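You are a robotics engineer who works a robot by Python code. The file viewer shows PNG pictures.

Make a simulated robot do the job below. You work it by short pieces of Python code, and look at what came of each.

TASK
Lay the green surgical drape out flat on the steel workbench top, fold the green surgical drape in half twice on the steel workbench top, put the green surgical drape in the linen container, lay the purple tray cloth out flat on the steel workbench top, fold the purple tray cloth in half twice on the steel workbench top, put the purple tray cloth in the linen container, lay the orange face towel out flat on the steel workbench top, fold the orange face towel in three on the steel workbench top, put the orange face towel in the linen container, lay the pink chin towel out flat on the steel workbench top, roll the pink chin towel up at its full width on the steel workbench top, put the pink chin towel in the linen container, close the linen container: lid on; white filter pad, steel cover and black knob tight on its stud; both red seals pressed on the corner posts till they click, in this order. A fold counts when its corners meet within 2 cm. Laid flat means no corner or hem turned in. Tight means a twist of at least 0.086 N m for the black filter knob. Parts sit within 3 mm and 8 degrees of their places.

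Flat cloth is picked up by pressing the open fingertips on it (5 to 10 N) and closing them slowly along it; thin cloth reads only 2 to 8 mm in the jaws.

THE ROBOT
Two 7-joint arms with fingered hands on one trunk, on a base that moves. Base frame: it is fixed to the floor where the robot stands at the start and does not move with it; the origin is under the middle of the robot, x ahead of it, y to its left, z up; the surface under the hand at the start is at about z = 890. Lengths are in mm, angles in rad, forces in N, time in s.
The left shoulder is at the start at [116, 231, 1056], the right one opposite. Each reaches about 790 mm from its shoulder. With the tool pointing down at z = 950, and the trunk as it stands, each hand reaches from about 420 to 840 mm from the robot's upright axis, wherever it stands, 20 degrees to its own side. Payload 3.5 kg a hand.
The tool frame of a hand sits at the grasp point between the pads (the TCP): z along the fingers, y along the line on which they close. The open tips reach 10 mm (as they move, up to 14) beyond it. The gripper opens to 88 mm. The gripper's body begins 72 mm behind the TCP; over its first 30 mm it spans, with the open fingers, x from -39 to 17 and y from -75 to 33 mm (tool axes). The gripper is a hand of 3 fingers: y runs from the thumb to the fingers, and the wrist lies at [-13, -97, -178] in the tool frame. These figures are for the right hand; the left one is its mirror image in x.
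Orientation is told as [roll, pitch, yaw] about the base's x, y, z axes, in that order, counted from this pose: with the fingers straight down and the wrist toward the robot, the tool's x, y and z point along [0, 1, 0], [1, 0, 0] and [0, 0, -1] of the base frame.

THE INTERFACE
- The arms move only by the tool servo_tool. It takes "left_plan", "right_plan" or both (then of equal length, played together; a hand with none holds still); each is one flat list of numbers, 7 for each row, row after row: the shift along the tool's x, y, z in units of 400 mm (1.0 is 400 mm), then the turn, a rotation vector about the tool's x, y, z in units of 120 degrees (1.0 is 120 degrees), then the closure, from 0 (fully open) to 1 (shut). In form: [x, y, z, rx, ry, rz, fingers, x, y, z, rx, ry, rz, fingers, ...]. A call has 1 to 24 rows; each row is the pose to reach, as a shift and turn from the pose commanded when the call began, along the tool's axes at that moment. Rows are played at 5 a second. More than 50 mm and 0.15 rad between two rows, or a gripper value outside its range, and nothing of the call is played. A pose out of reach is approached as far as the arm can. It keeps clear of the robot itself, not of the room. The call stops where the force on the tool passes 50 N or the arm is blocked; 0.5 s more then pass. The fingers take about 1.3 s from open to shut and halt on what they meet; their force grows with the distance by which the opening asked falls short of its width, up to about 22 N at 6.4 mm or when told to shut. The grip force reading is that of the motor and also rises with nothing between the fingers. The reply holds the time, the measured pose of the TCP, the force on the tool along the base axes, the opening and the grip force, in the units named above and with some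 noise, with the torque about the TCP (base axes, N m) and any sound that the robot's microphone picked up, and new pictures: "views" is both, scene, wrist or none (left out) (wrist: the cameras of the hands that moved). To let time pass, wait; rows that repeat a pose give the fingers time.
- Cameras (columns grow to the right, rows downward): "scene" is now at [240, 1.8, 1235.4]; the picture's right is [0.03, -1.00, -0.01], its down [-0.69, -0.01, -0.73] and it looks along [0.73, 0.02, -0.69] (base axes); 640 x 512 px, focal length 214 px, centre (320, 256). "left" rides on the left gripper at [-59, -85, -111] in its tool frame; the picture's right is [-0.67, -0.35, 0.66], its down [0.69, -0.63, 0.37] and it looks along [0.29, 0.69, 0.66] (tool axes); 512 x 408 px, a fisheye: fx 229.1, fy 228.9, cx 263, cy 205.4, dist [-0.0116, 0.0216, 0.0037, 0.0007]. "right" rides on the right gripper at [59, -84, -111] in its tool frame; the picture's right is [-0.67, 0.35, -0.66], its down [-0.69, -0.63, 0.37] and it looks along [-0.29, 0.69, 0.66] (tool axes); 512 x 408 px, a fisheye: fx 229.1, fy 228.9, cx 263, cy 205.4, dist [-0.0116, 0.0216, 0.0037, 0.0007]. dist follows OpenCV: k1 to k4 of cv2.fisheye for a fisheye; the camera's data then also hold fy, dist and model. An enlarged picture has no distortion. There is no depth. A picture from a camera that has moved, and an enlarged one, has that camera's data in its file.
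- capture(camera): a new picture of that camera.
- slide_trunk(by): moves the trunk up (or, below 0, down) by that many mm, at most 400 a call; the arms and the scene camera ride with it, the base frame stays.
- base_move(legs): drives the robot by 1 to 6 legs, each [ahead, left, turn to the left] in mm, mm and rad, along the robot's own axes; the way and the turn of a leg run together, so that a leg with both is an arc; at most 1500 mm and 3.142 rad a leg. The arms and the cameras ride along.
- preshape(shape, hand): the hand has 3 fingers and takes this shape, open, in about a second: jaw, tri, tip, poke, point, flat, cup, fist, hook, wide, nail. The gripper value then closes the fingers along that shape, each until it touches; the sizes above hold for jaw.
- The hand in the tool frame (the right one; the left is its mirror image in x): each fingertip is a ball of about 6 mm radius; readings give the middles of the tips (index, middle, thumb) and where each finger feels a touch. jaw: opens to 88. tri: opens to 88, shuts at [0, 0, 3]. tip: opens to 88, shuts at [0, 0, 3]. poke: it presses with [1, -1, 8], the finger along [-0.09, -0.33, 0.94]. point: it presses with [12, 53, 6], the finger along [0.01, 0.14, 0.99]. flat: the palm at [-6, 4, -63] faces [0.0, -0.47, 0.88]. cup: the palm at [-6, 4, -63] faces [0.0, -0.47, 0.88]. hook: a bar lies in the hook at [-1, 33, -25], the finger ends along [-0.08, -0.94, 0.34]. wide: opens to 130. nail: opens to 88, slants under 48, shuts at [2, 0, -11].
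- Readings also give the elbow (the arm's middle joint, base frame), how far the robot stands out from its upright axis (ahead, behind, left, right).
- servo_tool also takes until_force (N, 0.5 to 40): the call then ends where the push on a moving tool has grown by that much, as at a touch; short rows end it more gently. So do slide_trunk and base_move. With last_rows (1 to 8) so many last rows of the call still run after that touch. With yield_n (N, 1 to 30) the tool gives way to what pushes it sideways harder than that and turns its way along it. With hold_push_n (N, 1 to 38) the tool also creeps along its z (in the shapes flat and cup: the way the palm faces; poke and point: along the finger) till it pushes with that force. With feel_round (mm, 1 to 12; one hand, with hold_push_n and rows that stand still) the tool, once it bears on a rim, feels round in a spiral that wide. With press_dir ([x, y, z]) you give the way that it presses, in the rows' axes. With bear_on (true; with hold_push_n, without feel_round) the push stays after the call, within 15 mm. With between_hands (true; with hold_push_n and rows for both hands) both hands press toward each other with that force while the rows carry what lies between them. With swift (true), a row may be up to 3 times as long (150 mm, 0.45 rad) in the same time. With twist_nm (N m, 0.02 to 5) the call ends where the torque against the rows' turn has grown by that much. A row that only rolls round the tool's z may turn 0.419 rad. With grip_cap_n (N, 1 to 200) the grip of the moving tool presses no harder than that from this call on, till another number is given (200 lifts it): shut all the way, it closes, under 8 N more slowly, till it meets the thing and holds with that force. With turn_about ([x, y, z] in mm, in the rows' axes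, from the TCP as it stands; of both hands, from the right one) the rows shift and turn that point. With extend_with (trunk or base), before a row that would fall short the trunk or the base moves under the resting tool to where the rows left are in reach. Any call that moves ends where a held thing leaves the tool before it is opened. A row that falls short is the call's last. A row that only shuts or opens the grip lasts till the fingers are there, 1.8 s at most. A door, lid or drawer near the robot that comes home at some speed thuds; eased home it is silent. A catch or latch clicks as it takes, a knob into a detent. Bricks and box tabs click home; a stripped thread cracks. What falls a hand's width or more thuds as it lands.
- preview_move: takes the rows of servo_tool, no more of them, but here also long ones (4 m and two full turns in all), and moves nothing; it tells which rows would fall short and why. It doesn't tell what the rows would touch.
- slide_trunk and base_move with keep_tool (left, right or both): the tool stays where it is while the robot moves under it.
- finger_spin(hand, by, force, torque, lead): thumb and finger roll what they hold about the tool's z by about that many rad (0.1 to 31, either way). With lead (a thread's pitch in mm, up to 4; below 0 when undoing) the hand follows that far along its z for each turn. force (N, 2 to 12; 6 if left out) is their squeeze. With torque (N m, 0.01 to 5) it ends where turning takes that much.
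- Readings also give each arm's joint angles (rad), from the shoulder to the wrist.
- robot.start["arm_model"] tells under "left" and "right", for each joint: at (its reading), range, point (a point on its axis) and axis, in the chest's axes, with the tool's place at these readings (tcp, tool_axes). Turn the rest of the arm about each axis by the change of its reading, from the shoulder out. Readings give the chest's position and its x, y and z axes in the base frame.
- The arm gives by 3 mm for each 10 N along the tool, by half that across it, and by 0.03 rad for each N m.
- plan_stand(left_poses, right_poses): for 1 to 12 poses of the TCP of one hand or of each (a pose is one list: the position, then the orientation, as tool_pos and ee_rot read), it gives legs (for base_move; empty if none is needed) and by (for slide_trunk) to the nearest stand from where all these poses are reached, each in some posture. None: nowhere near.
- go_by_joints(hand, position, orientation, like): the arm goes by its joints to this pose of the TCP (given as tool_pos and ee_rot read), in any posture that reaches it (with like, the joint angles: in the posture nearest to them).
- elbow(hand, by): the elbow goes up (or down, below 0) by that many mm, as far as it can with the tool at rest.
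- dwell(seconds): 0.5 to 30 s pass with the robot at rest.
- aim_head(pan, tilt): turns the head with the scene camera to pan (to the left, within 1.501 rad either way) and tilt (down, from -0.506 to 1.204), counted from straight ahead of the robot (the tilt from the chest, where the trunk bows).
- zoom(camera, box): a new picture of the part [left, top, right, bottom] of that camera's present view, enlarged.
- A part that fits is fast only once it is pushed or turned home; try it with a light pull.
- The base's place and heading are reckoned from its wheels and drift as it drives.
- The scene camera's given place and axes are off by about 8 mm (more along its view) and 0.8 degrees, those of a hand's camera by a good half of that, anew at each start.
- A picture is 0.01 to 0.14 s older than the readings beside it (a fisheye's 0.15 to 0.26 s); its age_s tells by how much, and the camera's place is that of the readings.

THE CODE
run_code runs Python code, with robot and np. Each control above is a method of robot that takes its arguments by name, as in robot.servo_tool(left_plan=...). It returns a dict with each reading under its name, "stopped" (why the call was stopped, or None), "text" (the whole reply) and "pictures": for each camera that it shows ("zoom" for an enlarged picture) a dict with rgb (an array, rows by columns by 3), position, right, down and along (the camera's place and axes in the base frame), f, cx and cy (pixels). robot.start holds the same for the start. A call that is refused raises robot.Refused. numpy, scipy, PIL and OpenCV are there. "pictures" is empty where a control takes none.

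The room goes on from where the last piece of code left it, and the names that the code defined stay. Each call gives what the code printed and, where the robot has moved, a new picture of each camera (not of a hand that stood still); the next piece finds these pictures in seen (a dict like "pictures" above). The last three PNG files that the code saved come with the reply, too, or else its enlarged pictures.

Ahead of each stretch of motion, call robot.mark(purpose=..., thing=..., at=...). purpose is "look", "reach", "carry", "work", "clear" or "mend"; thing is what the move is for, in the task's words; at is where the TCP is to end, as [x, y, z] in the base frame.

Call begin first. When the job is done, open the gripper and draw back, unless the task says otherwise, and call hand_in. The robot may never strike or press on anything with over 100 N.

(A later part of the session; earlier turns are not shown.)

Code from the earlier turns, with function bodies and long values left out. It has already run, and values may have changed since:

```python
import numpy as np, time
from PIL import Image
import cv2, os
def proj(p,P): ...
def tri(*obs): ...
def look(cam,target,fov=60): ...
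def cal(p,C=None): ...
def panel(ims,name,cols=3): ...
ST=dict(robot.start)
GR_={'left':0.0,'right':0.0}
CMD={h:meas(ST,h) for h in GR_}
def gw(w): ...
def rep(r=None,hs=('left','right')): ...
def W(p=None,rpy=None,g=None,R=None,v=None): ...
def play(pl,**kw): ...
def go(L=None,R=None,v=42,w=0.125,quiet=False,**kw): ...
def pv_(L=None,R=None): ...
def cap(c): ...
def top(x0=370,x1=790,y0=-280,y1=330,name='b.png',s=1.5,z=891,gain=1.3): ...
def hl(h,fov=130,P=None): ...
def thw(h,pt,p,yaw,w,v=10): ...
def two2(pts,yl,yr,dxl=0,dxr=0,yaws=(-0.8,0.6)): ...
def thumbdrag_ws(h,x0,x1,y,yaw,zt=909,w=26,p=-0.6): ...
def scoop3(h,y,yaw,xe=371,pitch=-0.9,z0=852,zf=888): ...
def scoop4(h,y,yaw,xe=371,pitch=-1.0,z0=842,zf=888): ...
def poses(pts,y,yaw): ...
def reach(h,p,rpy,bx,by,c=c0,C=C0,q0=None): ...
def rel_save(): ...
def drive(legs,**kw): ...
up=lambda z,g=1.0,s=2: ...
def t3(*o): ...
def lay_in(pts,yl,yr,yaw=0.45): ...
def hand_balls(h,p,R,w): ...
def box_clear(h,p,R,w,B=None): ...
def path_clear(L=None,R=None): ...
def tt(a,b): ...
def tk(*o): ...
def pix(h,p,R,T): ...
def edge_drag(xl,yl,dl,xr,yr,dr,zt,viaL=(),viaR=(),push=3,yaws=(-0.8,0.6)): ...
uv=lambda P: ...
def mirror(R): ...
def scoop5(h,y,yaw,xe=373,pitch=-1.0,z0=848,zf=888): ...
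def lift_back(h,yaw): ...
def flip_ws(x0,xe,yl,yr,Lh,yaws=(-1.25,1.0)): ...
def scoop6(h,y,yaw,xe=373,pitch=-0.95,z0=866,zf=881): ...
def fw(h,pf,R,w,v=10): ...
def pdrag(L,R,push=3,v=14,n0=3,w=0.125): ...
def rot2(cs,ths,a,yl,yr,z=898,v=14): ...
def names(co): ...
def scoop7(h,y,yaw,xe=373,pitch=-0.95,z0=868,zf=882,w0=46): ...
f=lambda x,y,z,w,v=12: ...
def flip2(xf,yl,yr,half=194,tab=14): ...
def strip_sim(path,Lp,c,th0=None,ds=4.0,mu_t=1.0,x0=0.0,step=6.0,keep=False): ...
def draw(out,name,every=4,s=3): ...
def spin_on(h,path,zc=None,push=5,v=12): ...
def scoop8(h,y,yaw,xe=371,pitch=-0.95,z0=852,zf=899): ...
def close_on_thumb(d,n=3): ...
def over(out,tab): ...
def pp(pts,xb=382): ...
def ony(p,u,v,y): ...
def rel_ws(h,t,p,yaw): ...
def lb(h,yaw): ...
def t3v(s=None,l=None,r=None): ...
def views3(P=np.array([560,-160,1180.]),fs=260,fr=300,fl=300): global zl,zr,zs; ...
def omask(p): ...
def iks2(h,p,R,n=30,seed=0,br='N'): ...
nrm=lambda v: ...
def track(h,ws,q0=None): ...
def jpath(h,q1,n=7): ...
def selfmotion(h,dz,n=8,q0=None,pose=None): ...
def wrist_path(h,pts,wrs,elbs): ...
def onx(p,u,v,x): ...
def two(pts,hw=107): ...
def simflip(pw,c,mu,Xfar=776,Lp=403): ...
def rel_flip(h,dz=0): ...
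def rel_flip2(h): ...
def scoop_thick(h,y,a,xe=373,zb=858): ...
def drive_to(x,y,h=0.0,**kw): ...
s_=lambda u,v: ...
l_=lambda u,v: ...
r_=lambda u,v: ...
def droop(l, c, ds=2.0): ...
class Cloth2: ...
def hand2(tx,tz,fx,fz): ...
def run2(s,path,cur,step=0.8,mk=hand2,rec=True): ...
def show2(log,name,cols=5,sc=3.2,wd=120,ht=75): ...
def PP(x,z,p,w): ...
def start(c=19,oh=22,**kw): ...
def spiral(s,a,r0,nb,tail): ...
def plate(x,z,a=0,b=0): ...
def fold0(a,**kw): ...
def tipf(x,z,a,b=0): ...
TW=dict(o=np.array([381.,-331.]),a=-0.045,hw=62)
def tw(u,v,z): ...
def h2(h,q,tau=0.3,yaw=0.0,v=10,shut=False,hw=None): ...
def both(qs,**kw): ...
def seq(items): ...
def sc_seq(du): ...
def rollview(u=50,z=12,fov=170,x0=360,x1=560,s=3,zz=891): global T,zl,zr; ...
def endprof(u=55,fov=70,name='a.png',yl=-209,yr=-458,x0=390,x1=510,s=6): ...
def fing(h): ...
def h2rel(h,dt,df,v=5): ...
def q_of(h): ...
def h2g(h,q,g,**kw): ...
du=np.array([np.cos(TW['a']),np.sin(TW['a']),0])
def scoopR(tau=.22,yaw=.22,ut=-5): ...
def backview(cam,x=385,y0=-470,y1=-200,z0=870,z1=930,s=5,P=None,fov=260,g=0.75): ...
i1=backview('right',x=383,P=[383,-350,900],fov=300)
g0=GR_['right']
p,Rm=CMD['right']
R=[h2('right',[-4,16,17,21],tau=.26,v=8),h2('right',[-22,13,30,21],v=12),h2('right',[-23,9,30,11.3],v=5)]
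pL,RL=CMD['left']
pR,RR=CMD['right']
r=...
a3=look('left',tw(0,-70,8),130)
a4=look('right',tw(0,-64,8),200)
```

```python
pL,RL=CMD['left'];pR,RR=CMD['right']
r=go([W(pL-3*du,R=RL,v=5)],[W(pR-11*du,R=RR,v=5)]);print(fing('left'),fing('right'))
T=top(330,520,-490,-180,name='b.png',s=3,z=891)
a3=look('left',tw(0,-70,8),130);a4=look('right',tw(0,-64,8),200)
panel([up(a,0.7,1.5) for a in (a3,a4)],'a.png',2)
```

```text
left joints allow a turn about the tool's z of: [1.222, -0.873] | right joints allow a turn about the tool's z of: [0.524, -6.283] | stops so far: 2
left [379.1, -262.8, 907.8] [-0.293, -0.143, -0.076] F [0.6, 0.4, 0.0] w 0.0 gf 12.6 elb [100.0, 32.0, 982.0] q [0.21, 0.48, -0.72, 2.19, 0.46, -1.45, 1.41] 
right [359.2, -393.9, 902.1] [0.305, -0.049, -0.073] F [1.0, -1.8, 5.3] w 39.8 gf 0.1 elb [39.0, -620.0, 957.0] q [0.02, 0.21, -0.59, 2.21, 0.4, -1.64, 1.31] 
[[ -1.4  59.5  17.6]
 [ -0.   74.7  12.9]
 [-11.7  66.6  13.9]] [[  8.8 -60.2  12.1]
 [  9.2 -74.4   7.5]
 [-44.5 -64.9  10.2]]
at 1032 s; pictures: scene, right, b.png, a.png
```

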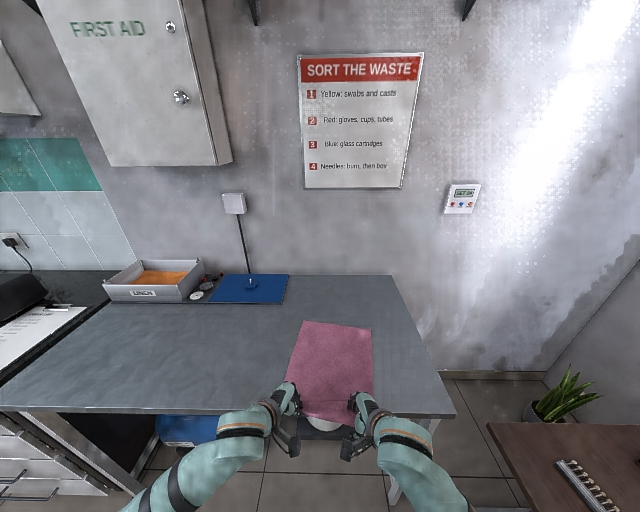

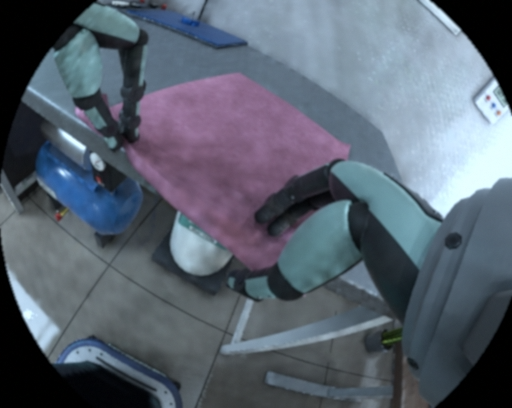

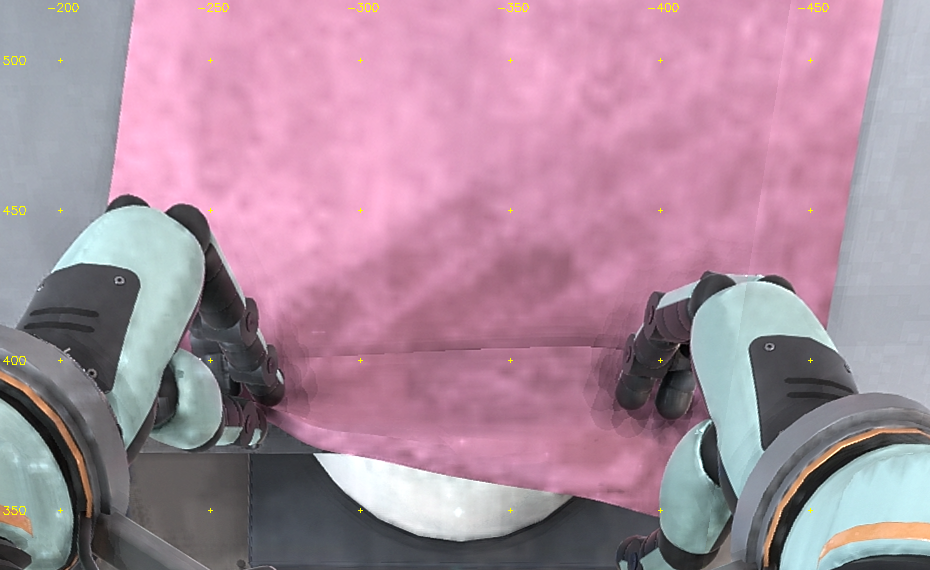

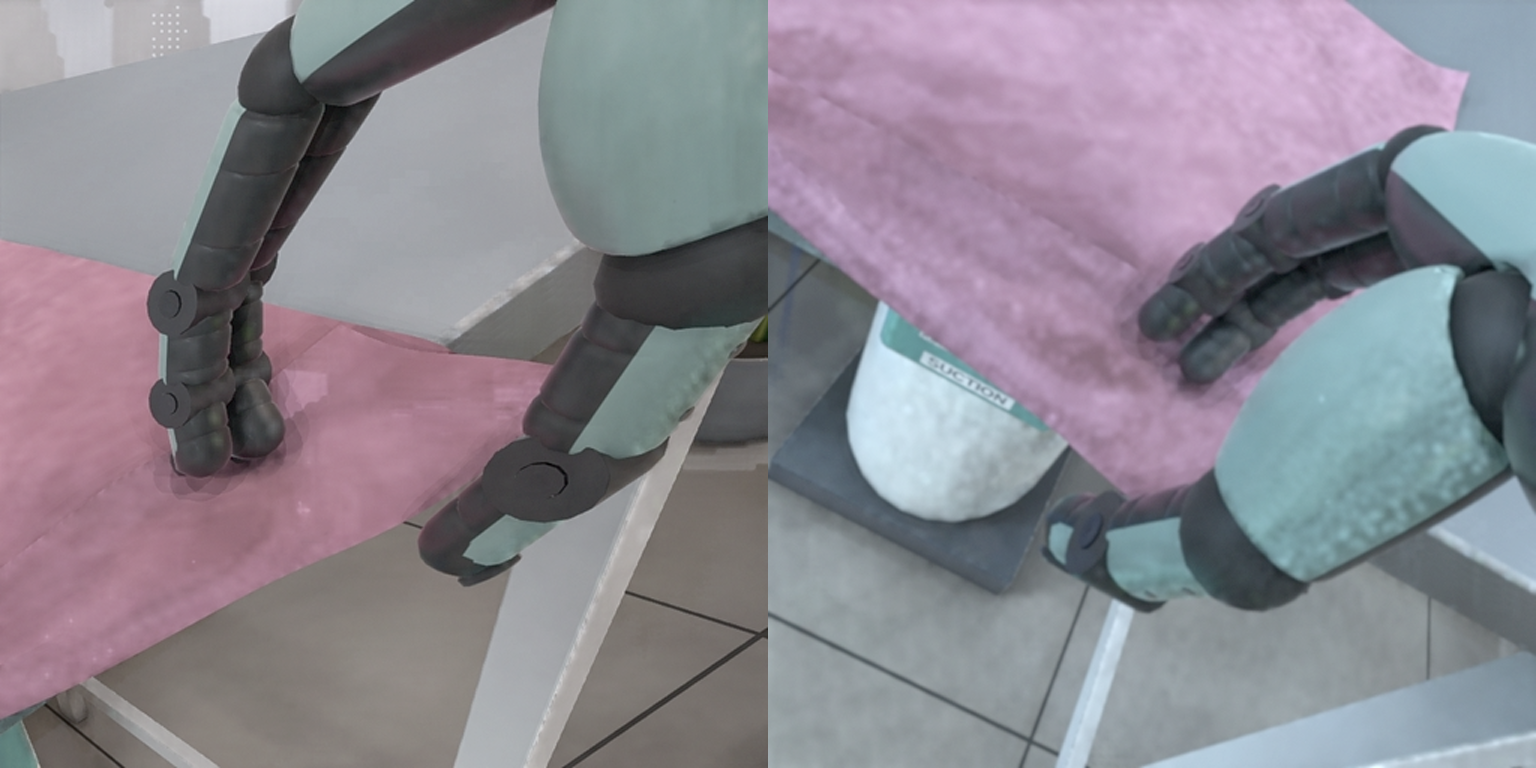

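```python
g0=GR_['right']
def arcq(f,th,d=53): return [f[0]-d*np.cos(th),f[1]-d*np.sin(th),f[0],f[1]]
R=[h2g('right',arcq((9,13),0.25),g0,tau=.28,yaw=.03,v=12),h2g('right',arcq((8,13),0.6),g0,tau=.25,yaw=.12,v=14),h2g('right',arcq((9,13),0.88),g0,tau=.22,yaw=.2,v=14),
   h2g('right',arcq((22,19),0.9),g0,tau=.22,yaw=.2,v=10),h2('right',[-10,-8,15,25],tau=.22,yaw=.2,v=10),h2('right',[-10,4,7,26],tau=.22,yaw=.2,v=8)]
print(pv_(None,R))
r=go(None,R)
print(fing('left'),fing('right'))
T=top(330,520,-490,-180,name='b.png',s=3,z=891)
a3=look('left',tw(0,-64,12),110);a4=look('right',tw(0,-64,12),180)
panel([up(a,0.7,1.5) for a in (a3,a4)],'a.png',2)
```

```text
(True, 12, 'every row is in reach')
right joints allow a turn about the tool's z of: [0.524, -3.316] | stops so far: 2
right [374.0, -393.8, 904.5] [0.227, -0.915, 0.124] F [-0.2, -0.1, 0.4] w 19.4 gf 0.0 elb [-21.0, -663.0, 969.0] q [-0.17, 0.39, -0.75, 1.97, -1.35, -0.53, 1.91] 
[[ -1.7  59.2  17.7]
 [ -0.3  74.3  13. ]
 [-12.   66.2  14. ]] [[  5.4 -58.   24.7]
 [ 11.6 -70.2  24.7]
 [-10.2 -65.7   1.5]]
at 1035 s; pictures: scene, right, b.png, a.png
```

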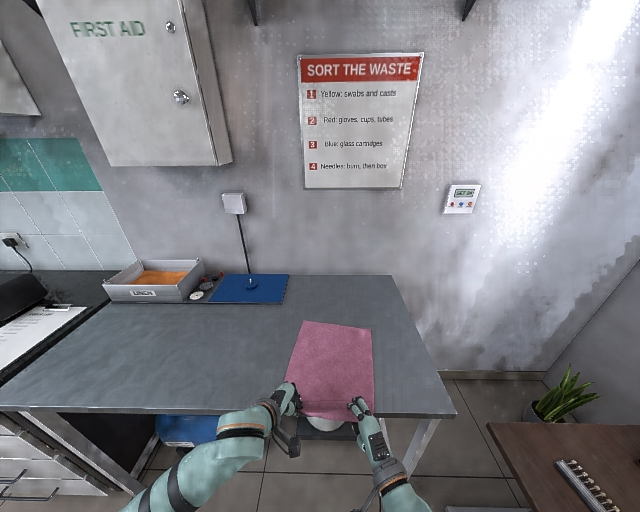

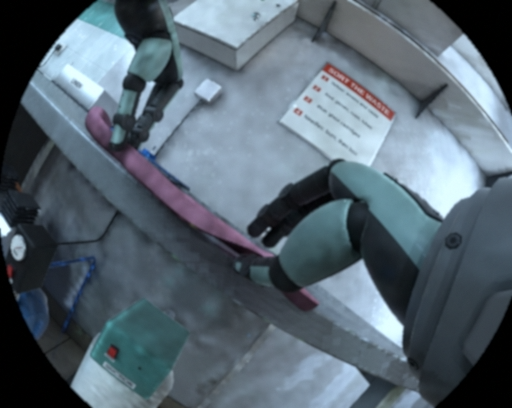

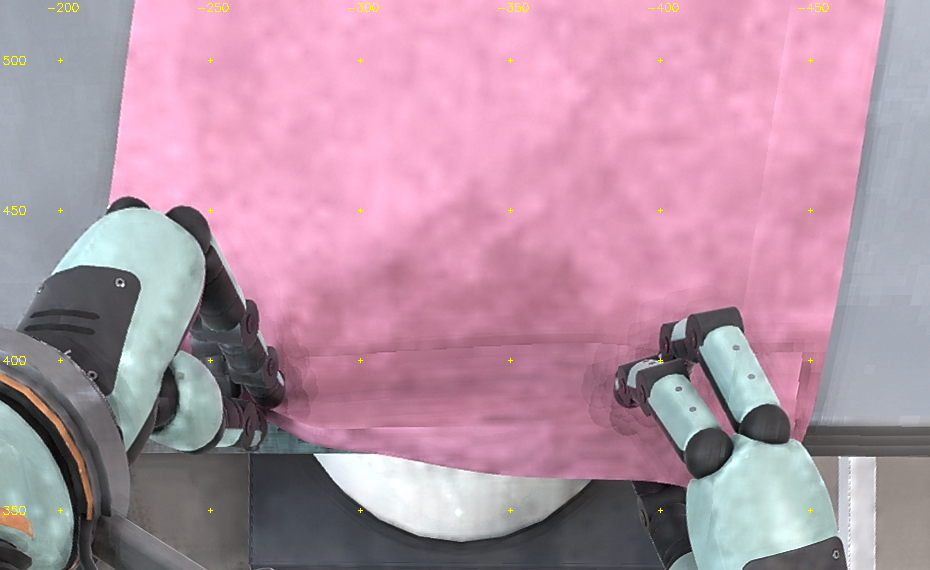

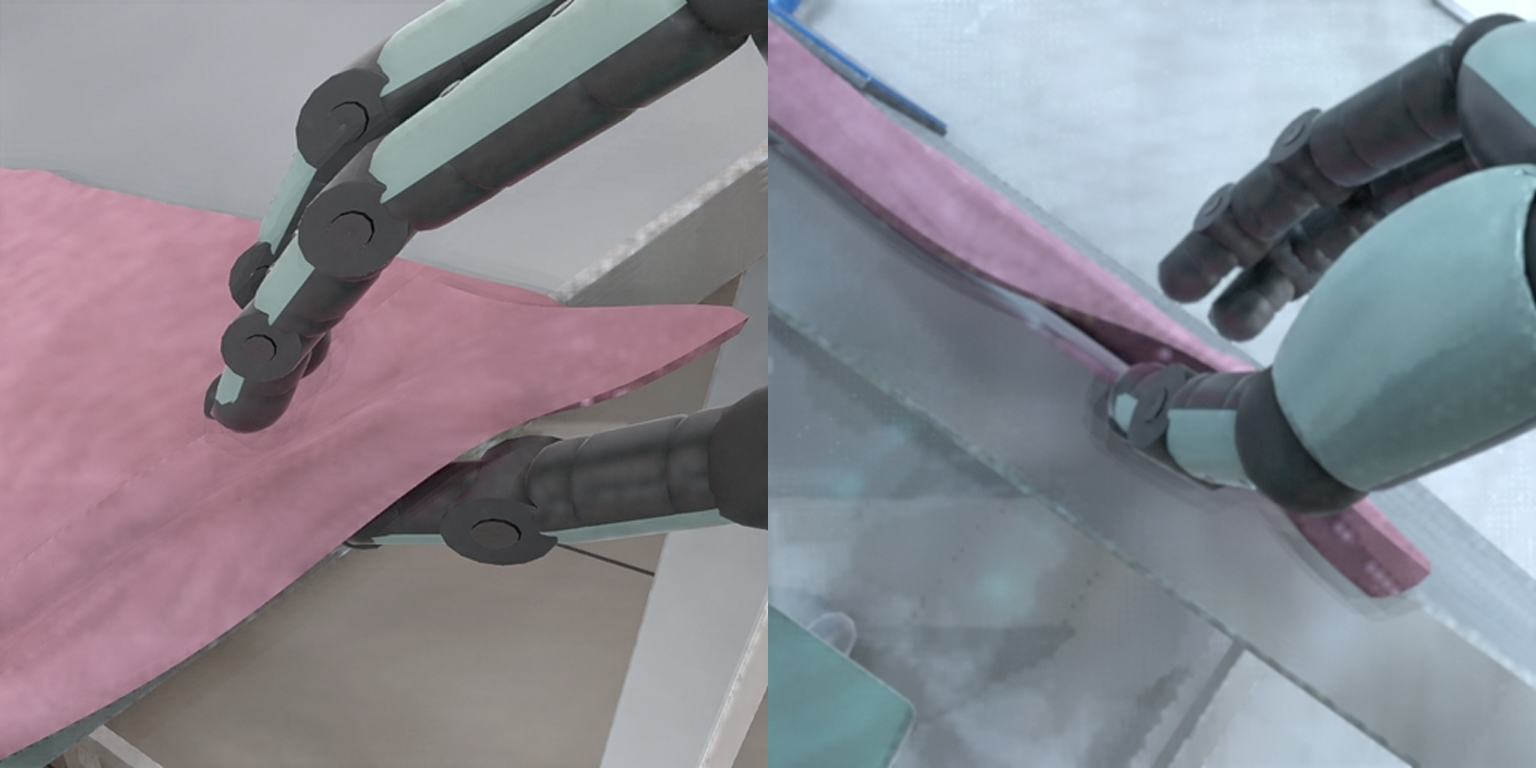

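```python
p,Rm=CMD['right']
r=play({'right':[(p-1.5*du,Rm,1.0)]+[(p-2*du,Rm,1.0)]*4});rep(r,['right'])
print(fing('left'),fing('right'),ST['right_fingertips'],ST['left_fingertips'])
a3=look('left',tw(0,-64,12),110);a4=look('right',tw(0,64,12),110)
panel([up(a,0.7,1.5) for a in (a3,a4)],'a.png',2)
T=top(330,730,-500,-180,name='b.png',s=2.5,z=891)
```

```text
right joints allow a turn about the tool's z of: [0.524, -3.316] | stops so far: 2
right [372.0, -394.2, 905.8] [0.227, -0.915, 0.124] F [-1.1, 0.2, 0.4] w 0.0 gf 12.5 elb [-24.0, -668.0, 970.0] q [-0.17, 0.39, -0.75, 1.97, -1.35, -0.53, 1.9] 
[[ -1.8  59.3  17.7]
 [ -0.4  74.4  13. ]
 [-12.1  66.3  14. ]] [[ -2.3 -60.   17.1]
 [  2.9 -73.2  15. ]
 [ -6.7 -65.9   7.2]] [[4.0, 2.1, 3.3], [-10.3, 2.0, 3.4], [-1.2, -9.1, 3.8]] [[-6.0, 5.0, 3.8], [9.9, 5.6, 4.1], [1.3, -5.8, 3.9]]
at 1037 s; pictures: scene, right, a.png, b.png
```

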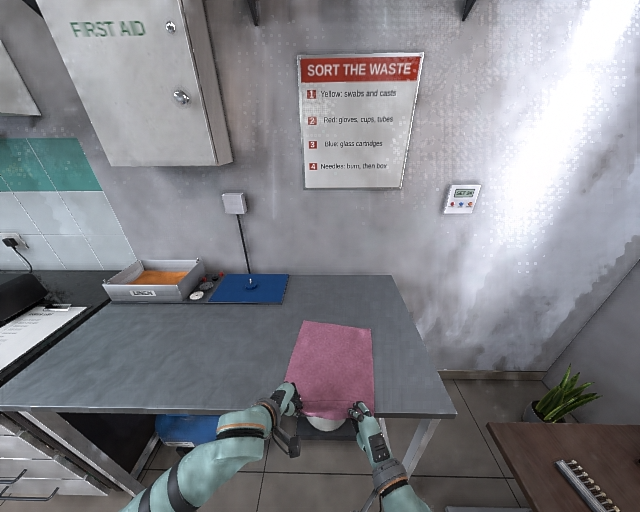

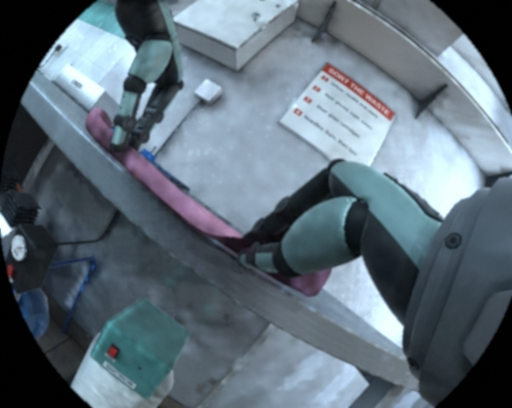

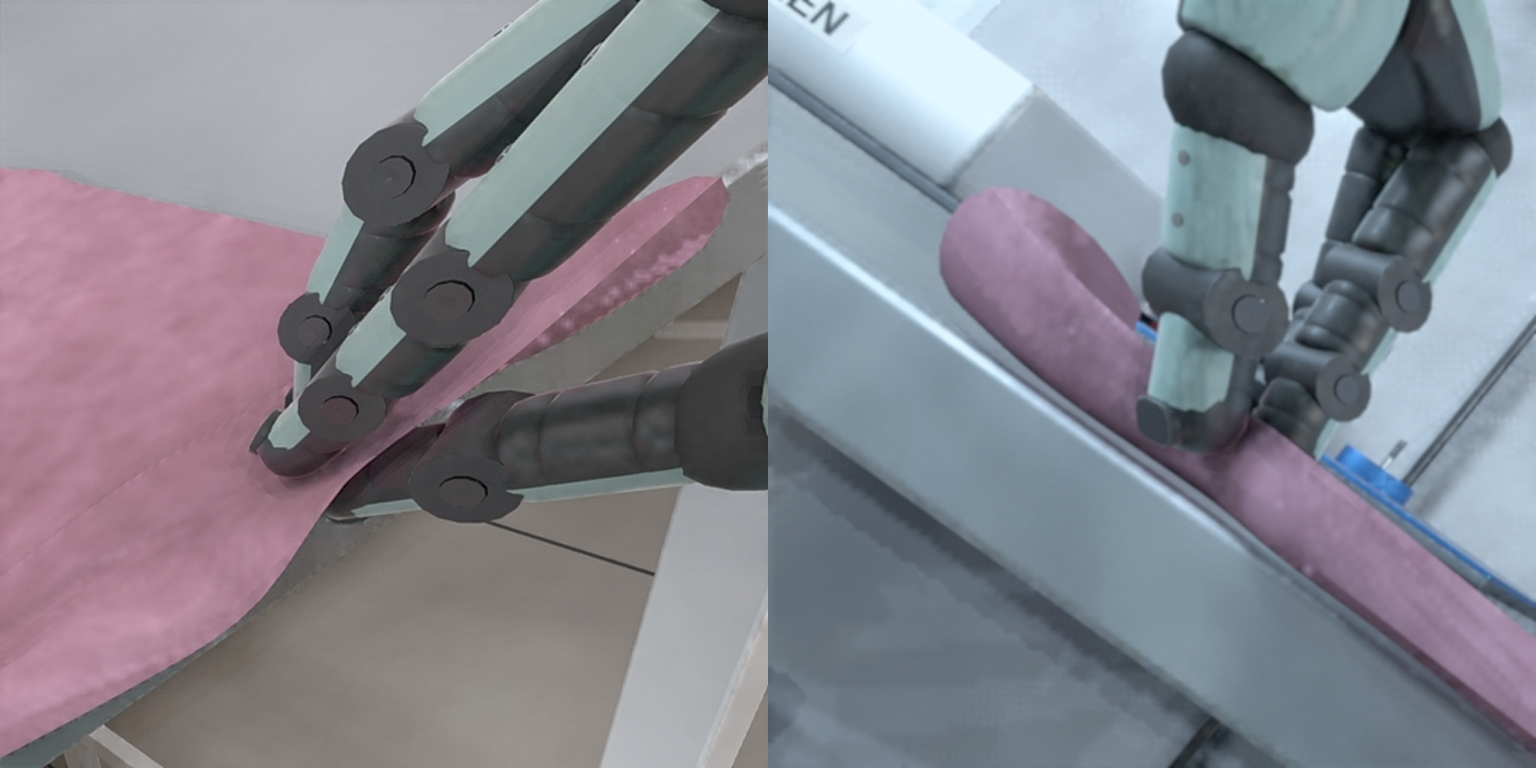

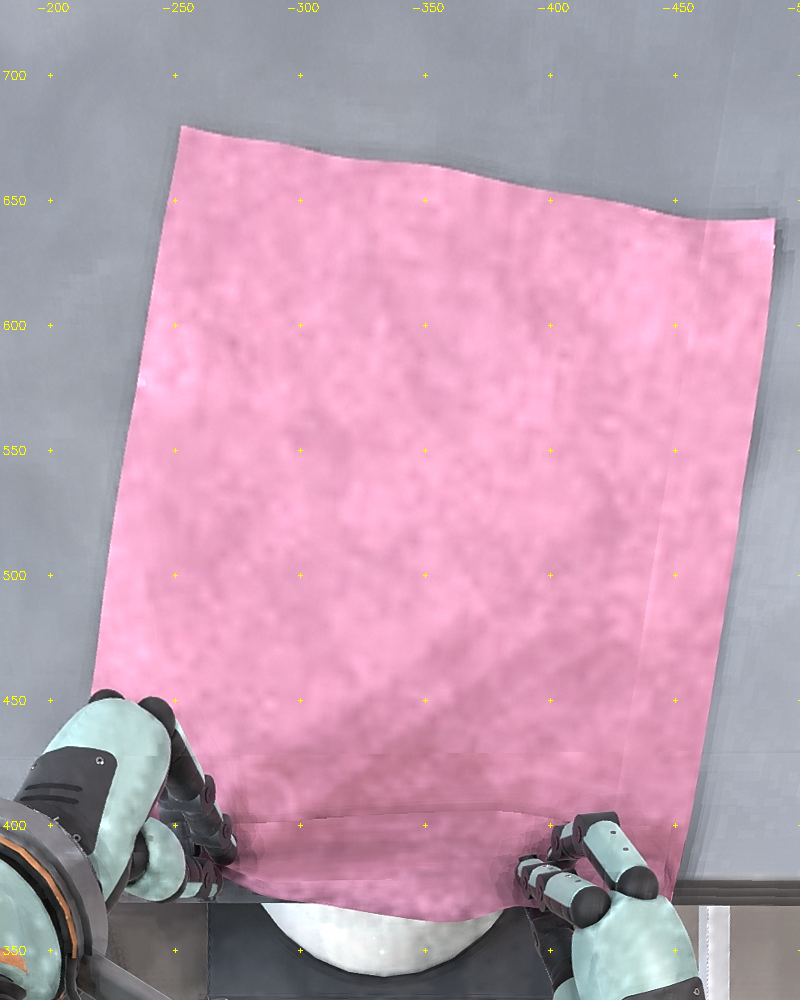

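```python
TW.update(o=np.array([381.,-329.2]),a=-0.154,hw=65)
print(fing('left'),fing('right'))
robot.mark(purpose='work',thing='pink chin towel',at=tw(50,0,24).round().tolist())
def pin(h,u,z,p,v=8,**kw): return h2(h,PP(u,z,p,0),shut=True,v=v,**kw)
L=[pin('left',-4,25,-0.1,yaw=-0.05),pin('left',14,36,0.1),pin('left',28,37,0.25)]
R=[pin('right',14,28,-0.55,tau=.25,yaw=.16),pin('right',38,45,-0.1,yaw=.05),pin('right',50,47,0.22)]
print(pv_(L,R))
r=go(L,R)
print(fing('left'),fing('right'))
zl=look('left',tw(35,-20,22),260);zr=look('right',tw(35,20,22),260)
panel([up(zl,0.8,1.7),up(zr,0.8,1.7)],'a.png',2);T=top(360,540,-500,-180,name='b.png',s=3,z=900)
```

```text
[[ -6.7  58.6  17.7]
 [ -6.6  73.8  13. ]
 [-17.6  64.8  14. ]] [[  2.8 -60.3  17.1]
 [  9.1 -73.   15. ]
 [ -1.1 -66.6   7.2]]
(True, 11, 'every row is in reach')
left joints allow a turn about the tool's z of: [2.618, -0.873] | right joints allow a turn about the tool's z of: [0.349, -5.411] | stops so far: 2
left [422.1, -267.8, 927.5] [-0.296, 0.256, -0.15] F [0.3, -0.7, 0.5] w 0.0 gf 13.2 elb [198.0, 8.0, 1019.0] q [0.54, 0.44, -0.59, 1.92, 1.18, -1.86, 1.47] 
right [421.4, -402.2, 937.7] [0.305, 0.223, -0.149] F [0.3, 0.8, 0.2] w 0.0 gf 13.3 elb [150.0, -598.0, 974.0] q [0.36, 0.16, -0.38, 2.01, 0.93, -2.12, 1.6] 
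[[35.6 60.1 35.4]
 [34.9 75.3 30.5]
 [24.5 67.1 36. ]] [[ 53.6 -62.1  46.2]
 [ 53.8 -74.2  41. ]
 [ 41.4 -66.   46.8]]
at 1040 s; pictures: scene, right, left, a.png, b.png
```

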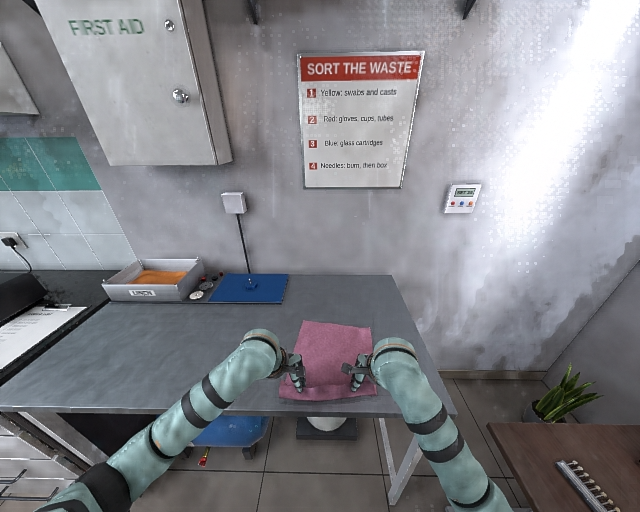

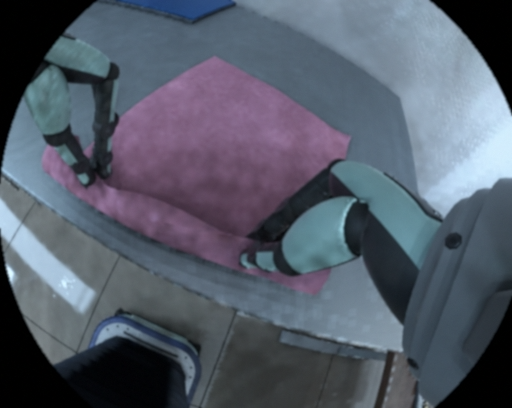

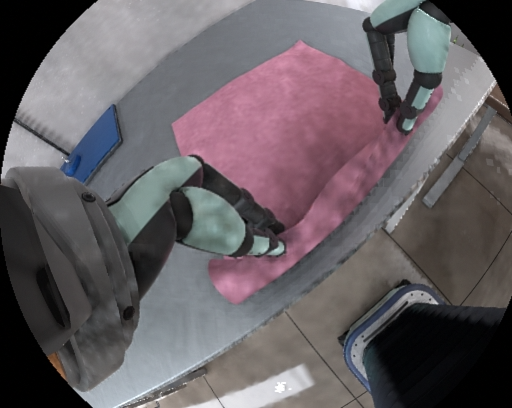

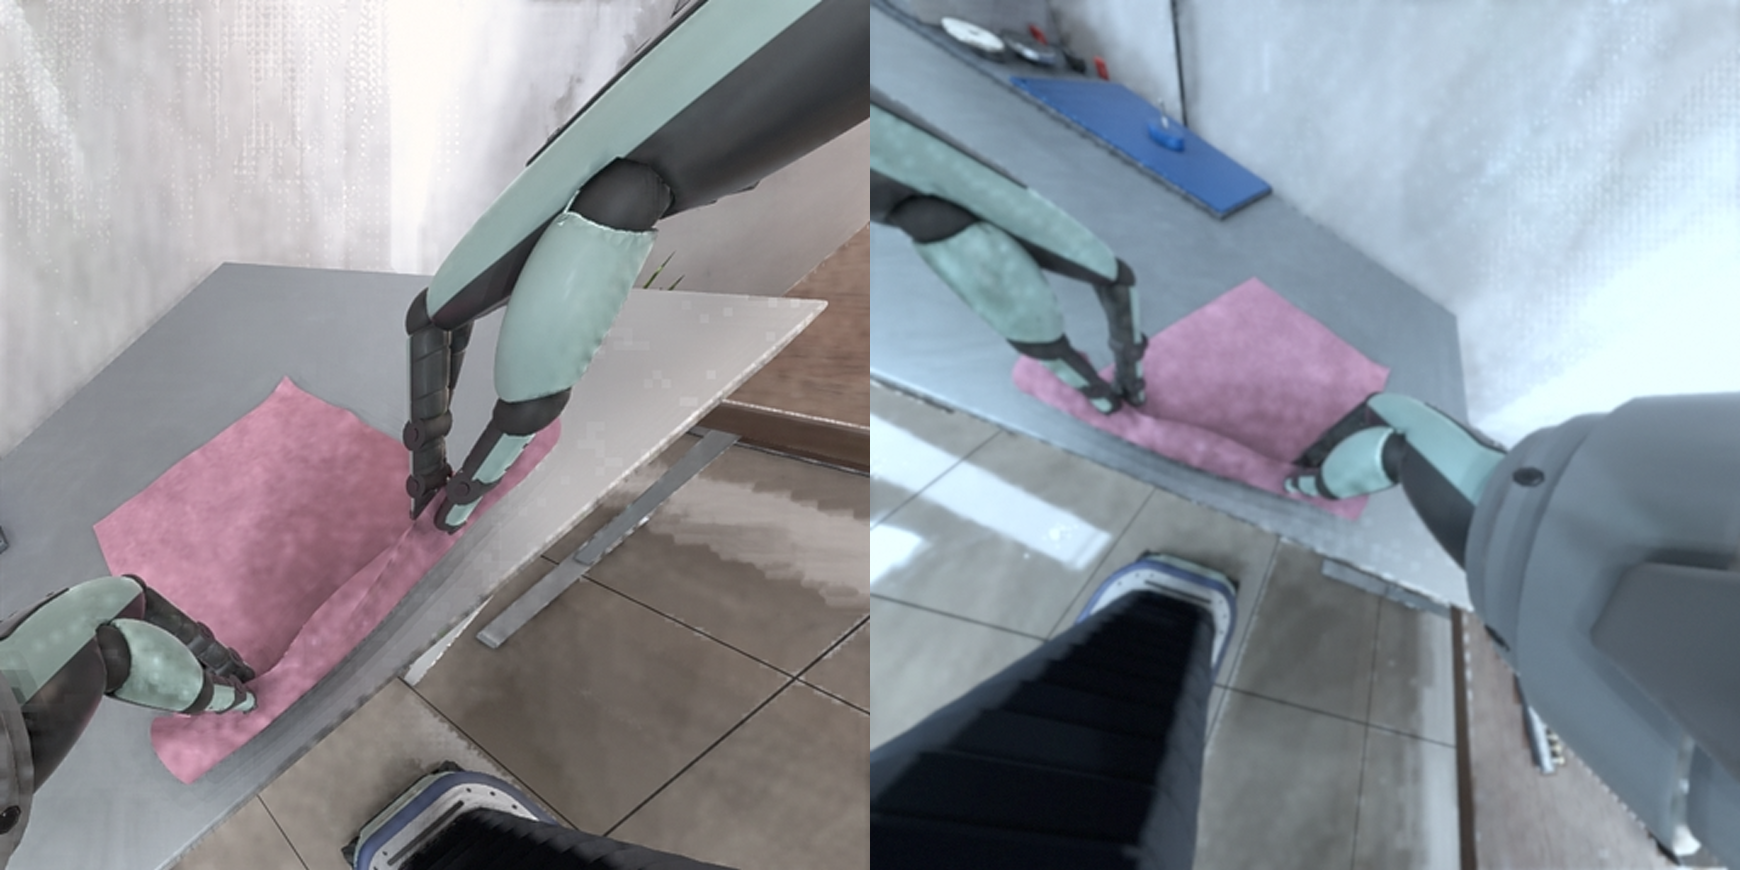

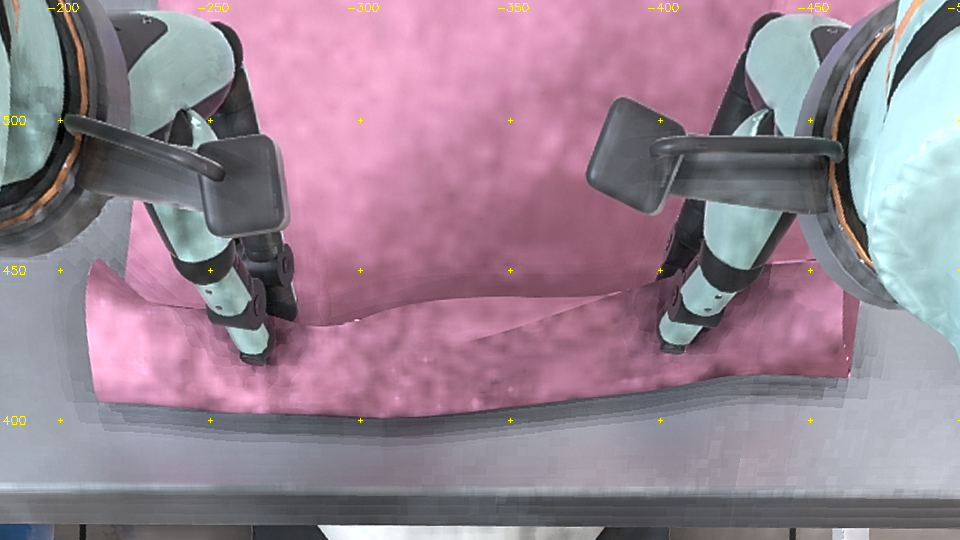

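```python
a1=look('left',tw(25,115,20),90);a2=look('right',tw(25,115,20),70);a3=look('left',tw(45,-115,25),70);a4=look('right',tw(45,-115,25),110)
a5=look('scene',tw(25,105,20),36);a6=look('scene',tw(45,-105,20),36)
panel([up(a,0.75,1.2) for a in (a1,a2,a5,a3,a4,a6)],'a.png',3)
```

```text
at 1040 s; pictures: none, as the robot has not moved
```

View /tmp/a.png

```text
The path /tmp/a.png does not exist. Please provide a valid path.
```

```python
ims=[cv2.resize(np.array(up(a,0.75,1.2)),(640,640)) for a in (a1,a2,a5,a3,a4,a6)]
panel(ims,'a.png',3)
```

```text
at 1040 s; pictures: a.png
```

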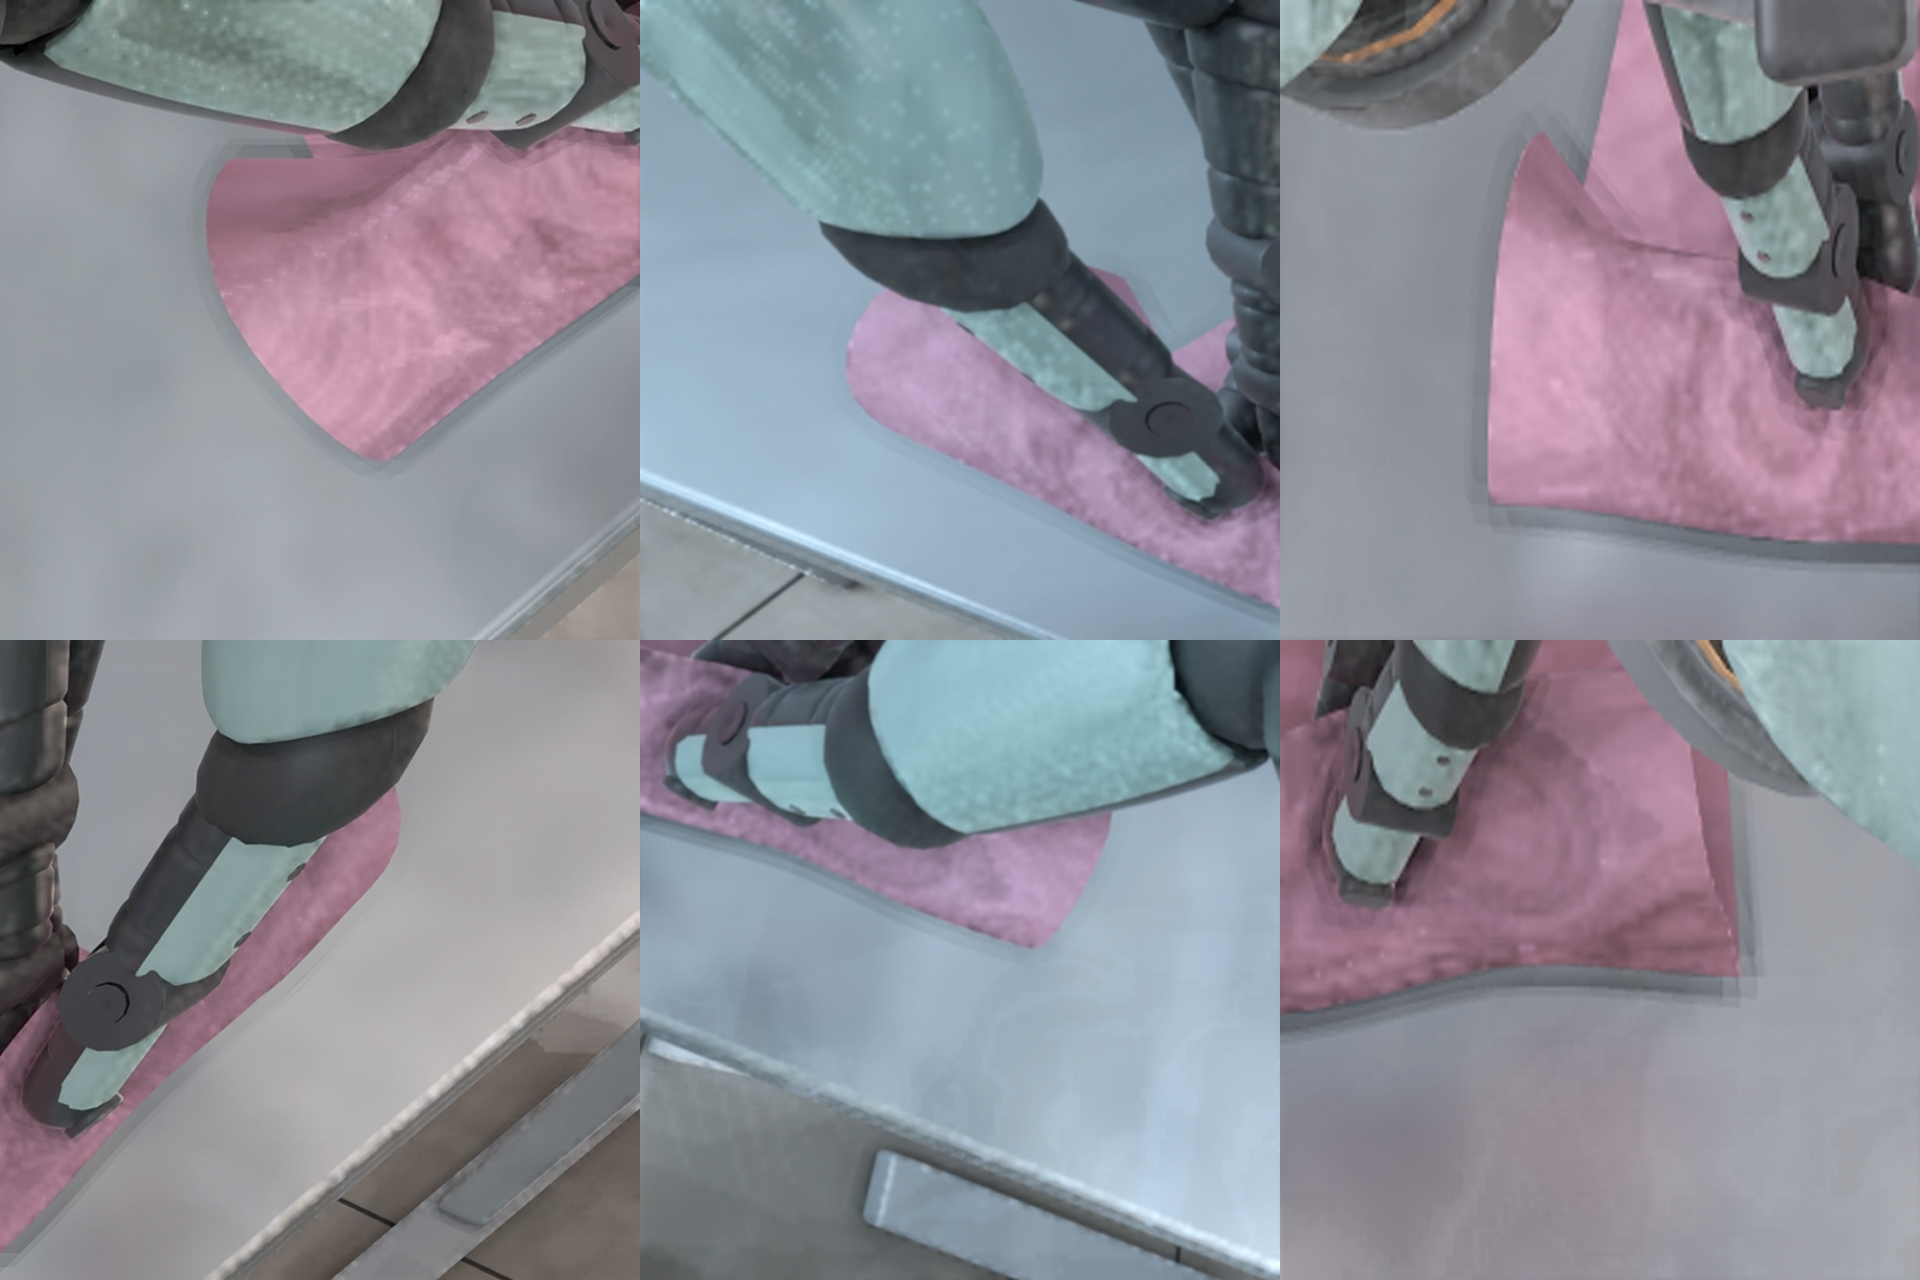

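```python
def px(a,u,v,W_=640,H_=640): h_,w_=a['rgb'].shape[:2];return (cal(a),u*w_/W_,v*h_/H_)
def uvz(P):
    c,s=np.cos(TW['a']),np.sin(TW['a']);d=np.array(P[:2])-TW['o'];return np.array([d@[c,s],d@[-s,c],P[2]-889]).round(1)
for o in [(px(a5,262,132),px(a1,225,158)),(px(a5,262,132),px(a2,478,274)),(px(a1,225,158),px(a2,478,274))]:
    t_=tri(*o);print(t_, uvz(t_[0]) if isinstance(t_,tuple) else uvz(t_))
```

```text
(array([ 448.6, -214.8,  910.2]), [0.7, 0.7]) [ 49.3 123.4  21.2]
(array([ 448.4, -214.8,  908.4]), [0.5, 0.5]) [ 49.  123.4  19.4]
(array([ 449.4, -213.8,  907.7]), [1.2, 1.2]) [ 49.9 124.5  18.7]
at 1040 s; pictures: none, as the robot has not moved
```

```python
L=[pin('left',40,38,0.5),pin('left',50,34,0.65)]
R=[pin('right',57,45,0.48),pin('right',62,38,0.65)]
print(pv_(L,R));print(track('left',L)[-1],track('right',R)[-1])
```

```text
(True, 5, 'every row is in reach')
([1.02, 0.58, -1.02, 1.46, 1.77, -1.66, 1.48], np.float64(0.0), [293.0, 10.0, 1129.0]) ([0.91, 0.67, -0.95, 1.64, 1.68, -1.68, 1.83], np.float64(0.0), [270.0, -698.0, 1118.0])
at 1040 s; pictures: scene
```

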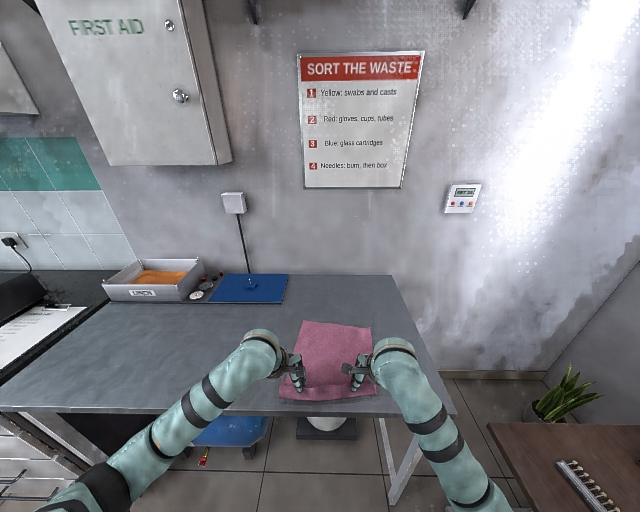

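```python
r=go(L,R)
print(fing('left'),fing('right'))
def ends(uL,uR,z=18,name='a.png'):
    global a1,a2,a3,a4,a5,a6
    a1=look('left',tw(uL,112,z),100);a2=look('right',tw(uL,105,z),75);a3=look('left',tw(uR,-105,z),75);a4=look('right',tw(uR,-112,z),110)
    a5=look('scene',tw(uL,100,z),40);a6=look('scene',tw(uR,-100,z),40)
    panel([cv2.resize(np.array(up(a,0.75,1.2)),(600,600)) for a in (a1,a2,a5,a3,a4,a6)],name,3)
ends(42,52)
T=top(370,550,-500,-180,name='b.png',s=3,z=900)
```

```text
left joints allow a turn about the tool's z of: [1.745, -1.571] | right joints allow a turn about the tool's z of: [1.396, -2.269] | stops so far: 2
left [443.0, -270.9, 924.5] [-0.298, 0.652, -0.15] F [-0.3, -0.7, -0.4] w 0.0 gf 12.5 elb [260.0, -25.0, 1060.0] q [0.78, 0.37, -0.6, 1.49, 1.63, -2.09, 1.56] 
right [435.4, -403.3, 927.9] [0.306, 0.651, -0.148] F [0.1, -0.5, 0.3] w 0.0 gf 12.6 elb [217.0, -617.0, 1018.0] q [0.6, 0.26, -0.36, 1.65, 1.52, -2.33, 1.87] 
[[55.2 60.3 31. ]
 [52.6 75.4 26.7]
 [45.2 67.2 35.8]] [[ 66.3 -61.   35.5]
 [ 64.4 -73.2  30.8]
 [ 56.7 -65.5  40.2]]
at 1041 s; pictures: scene, right, left, a.png, b.png
```

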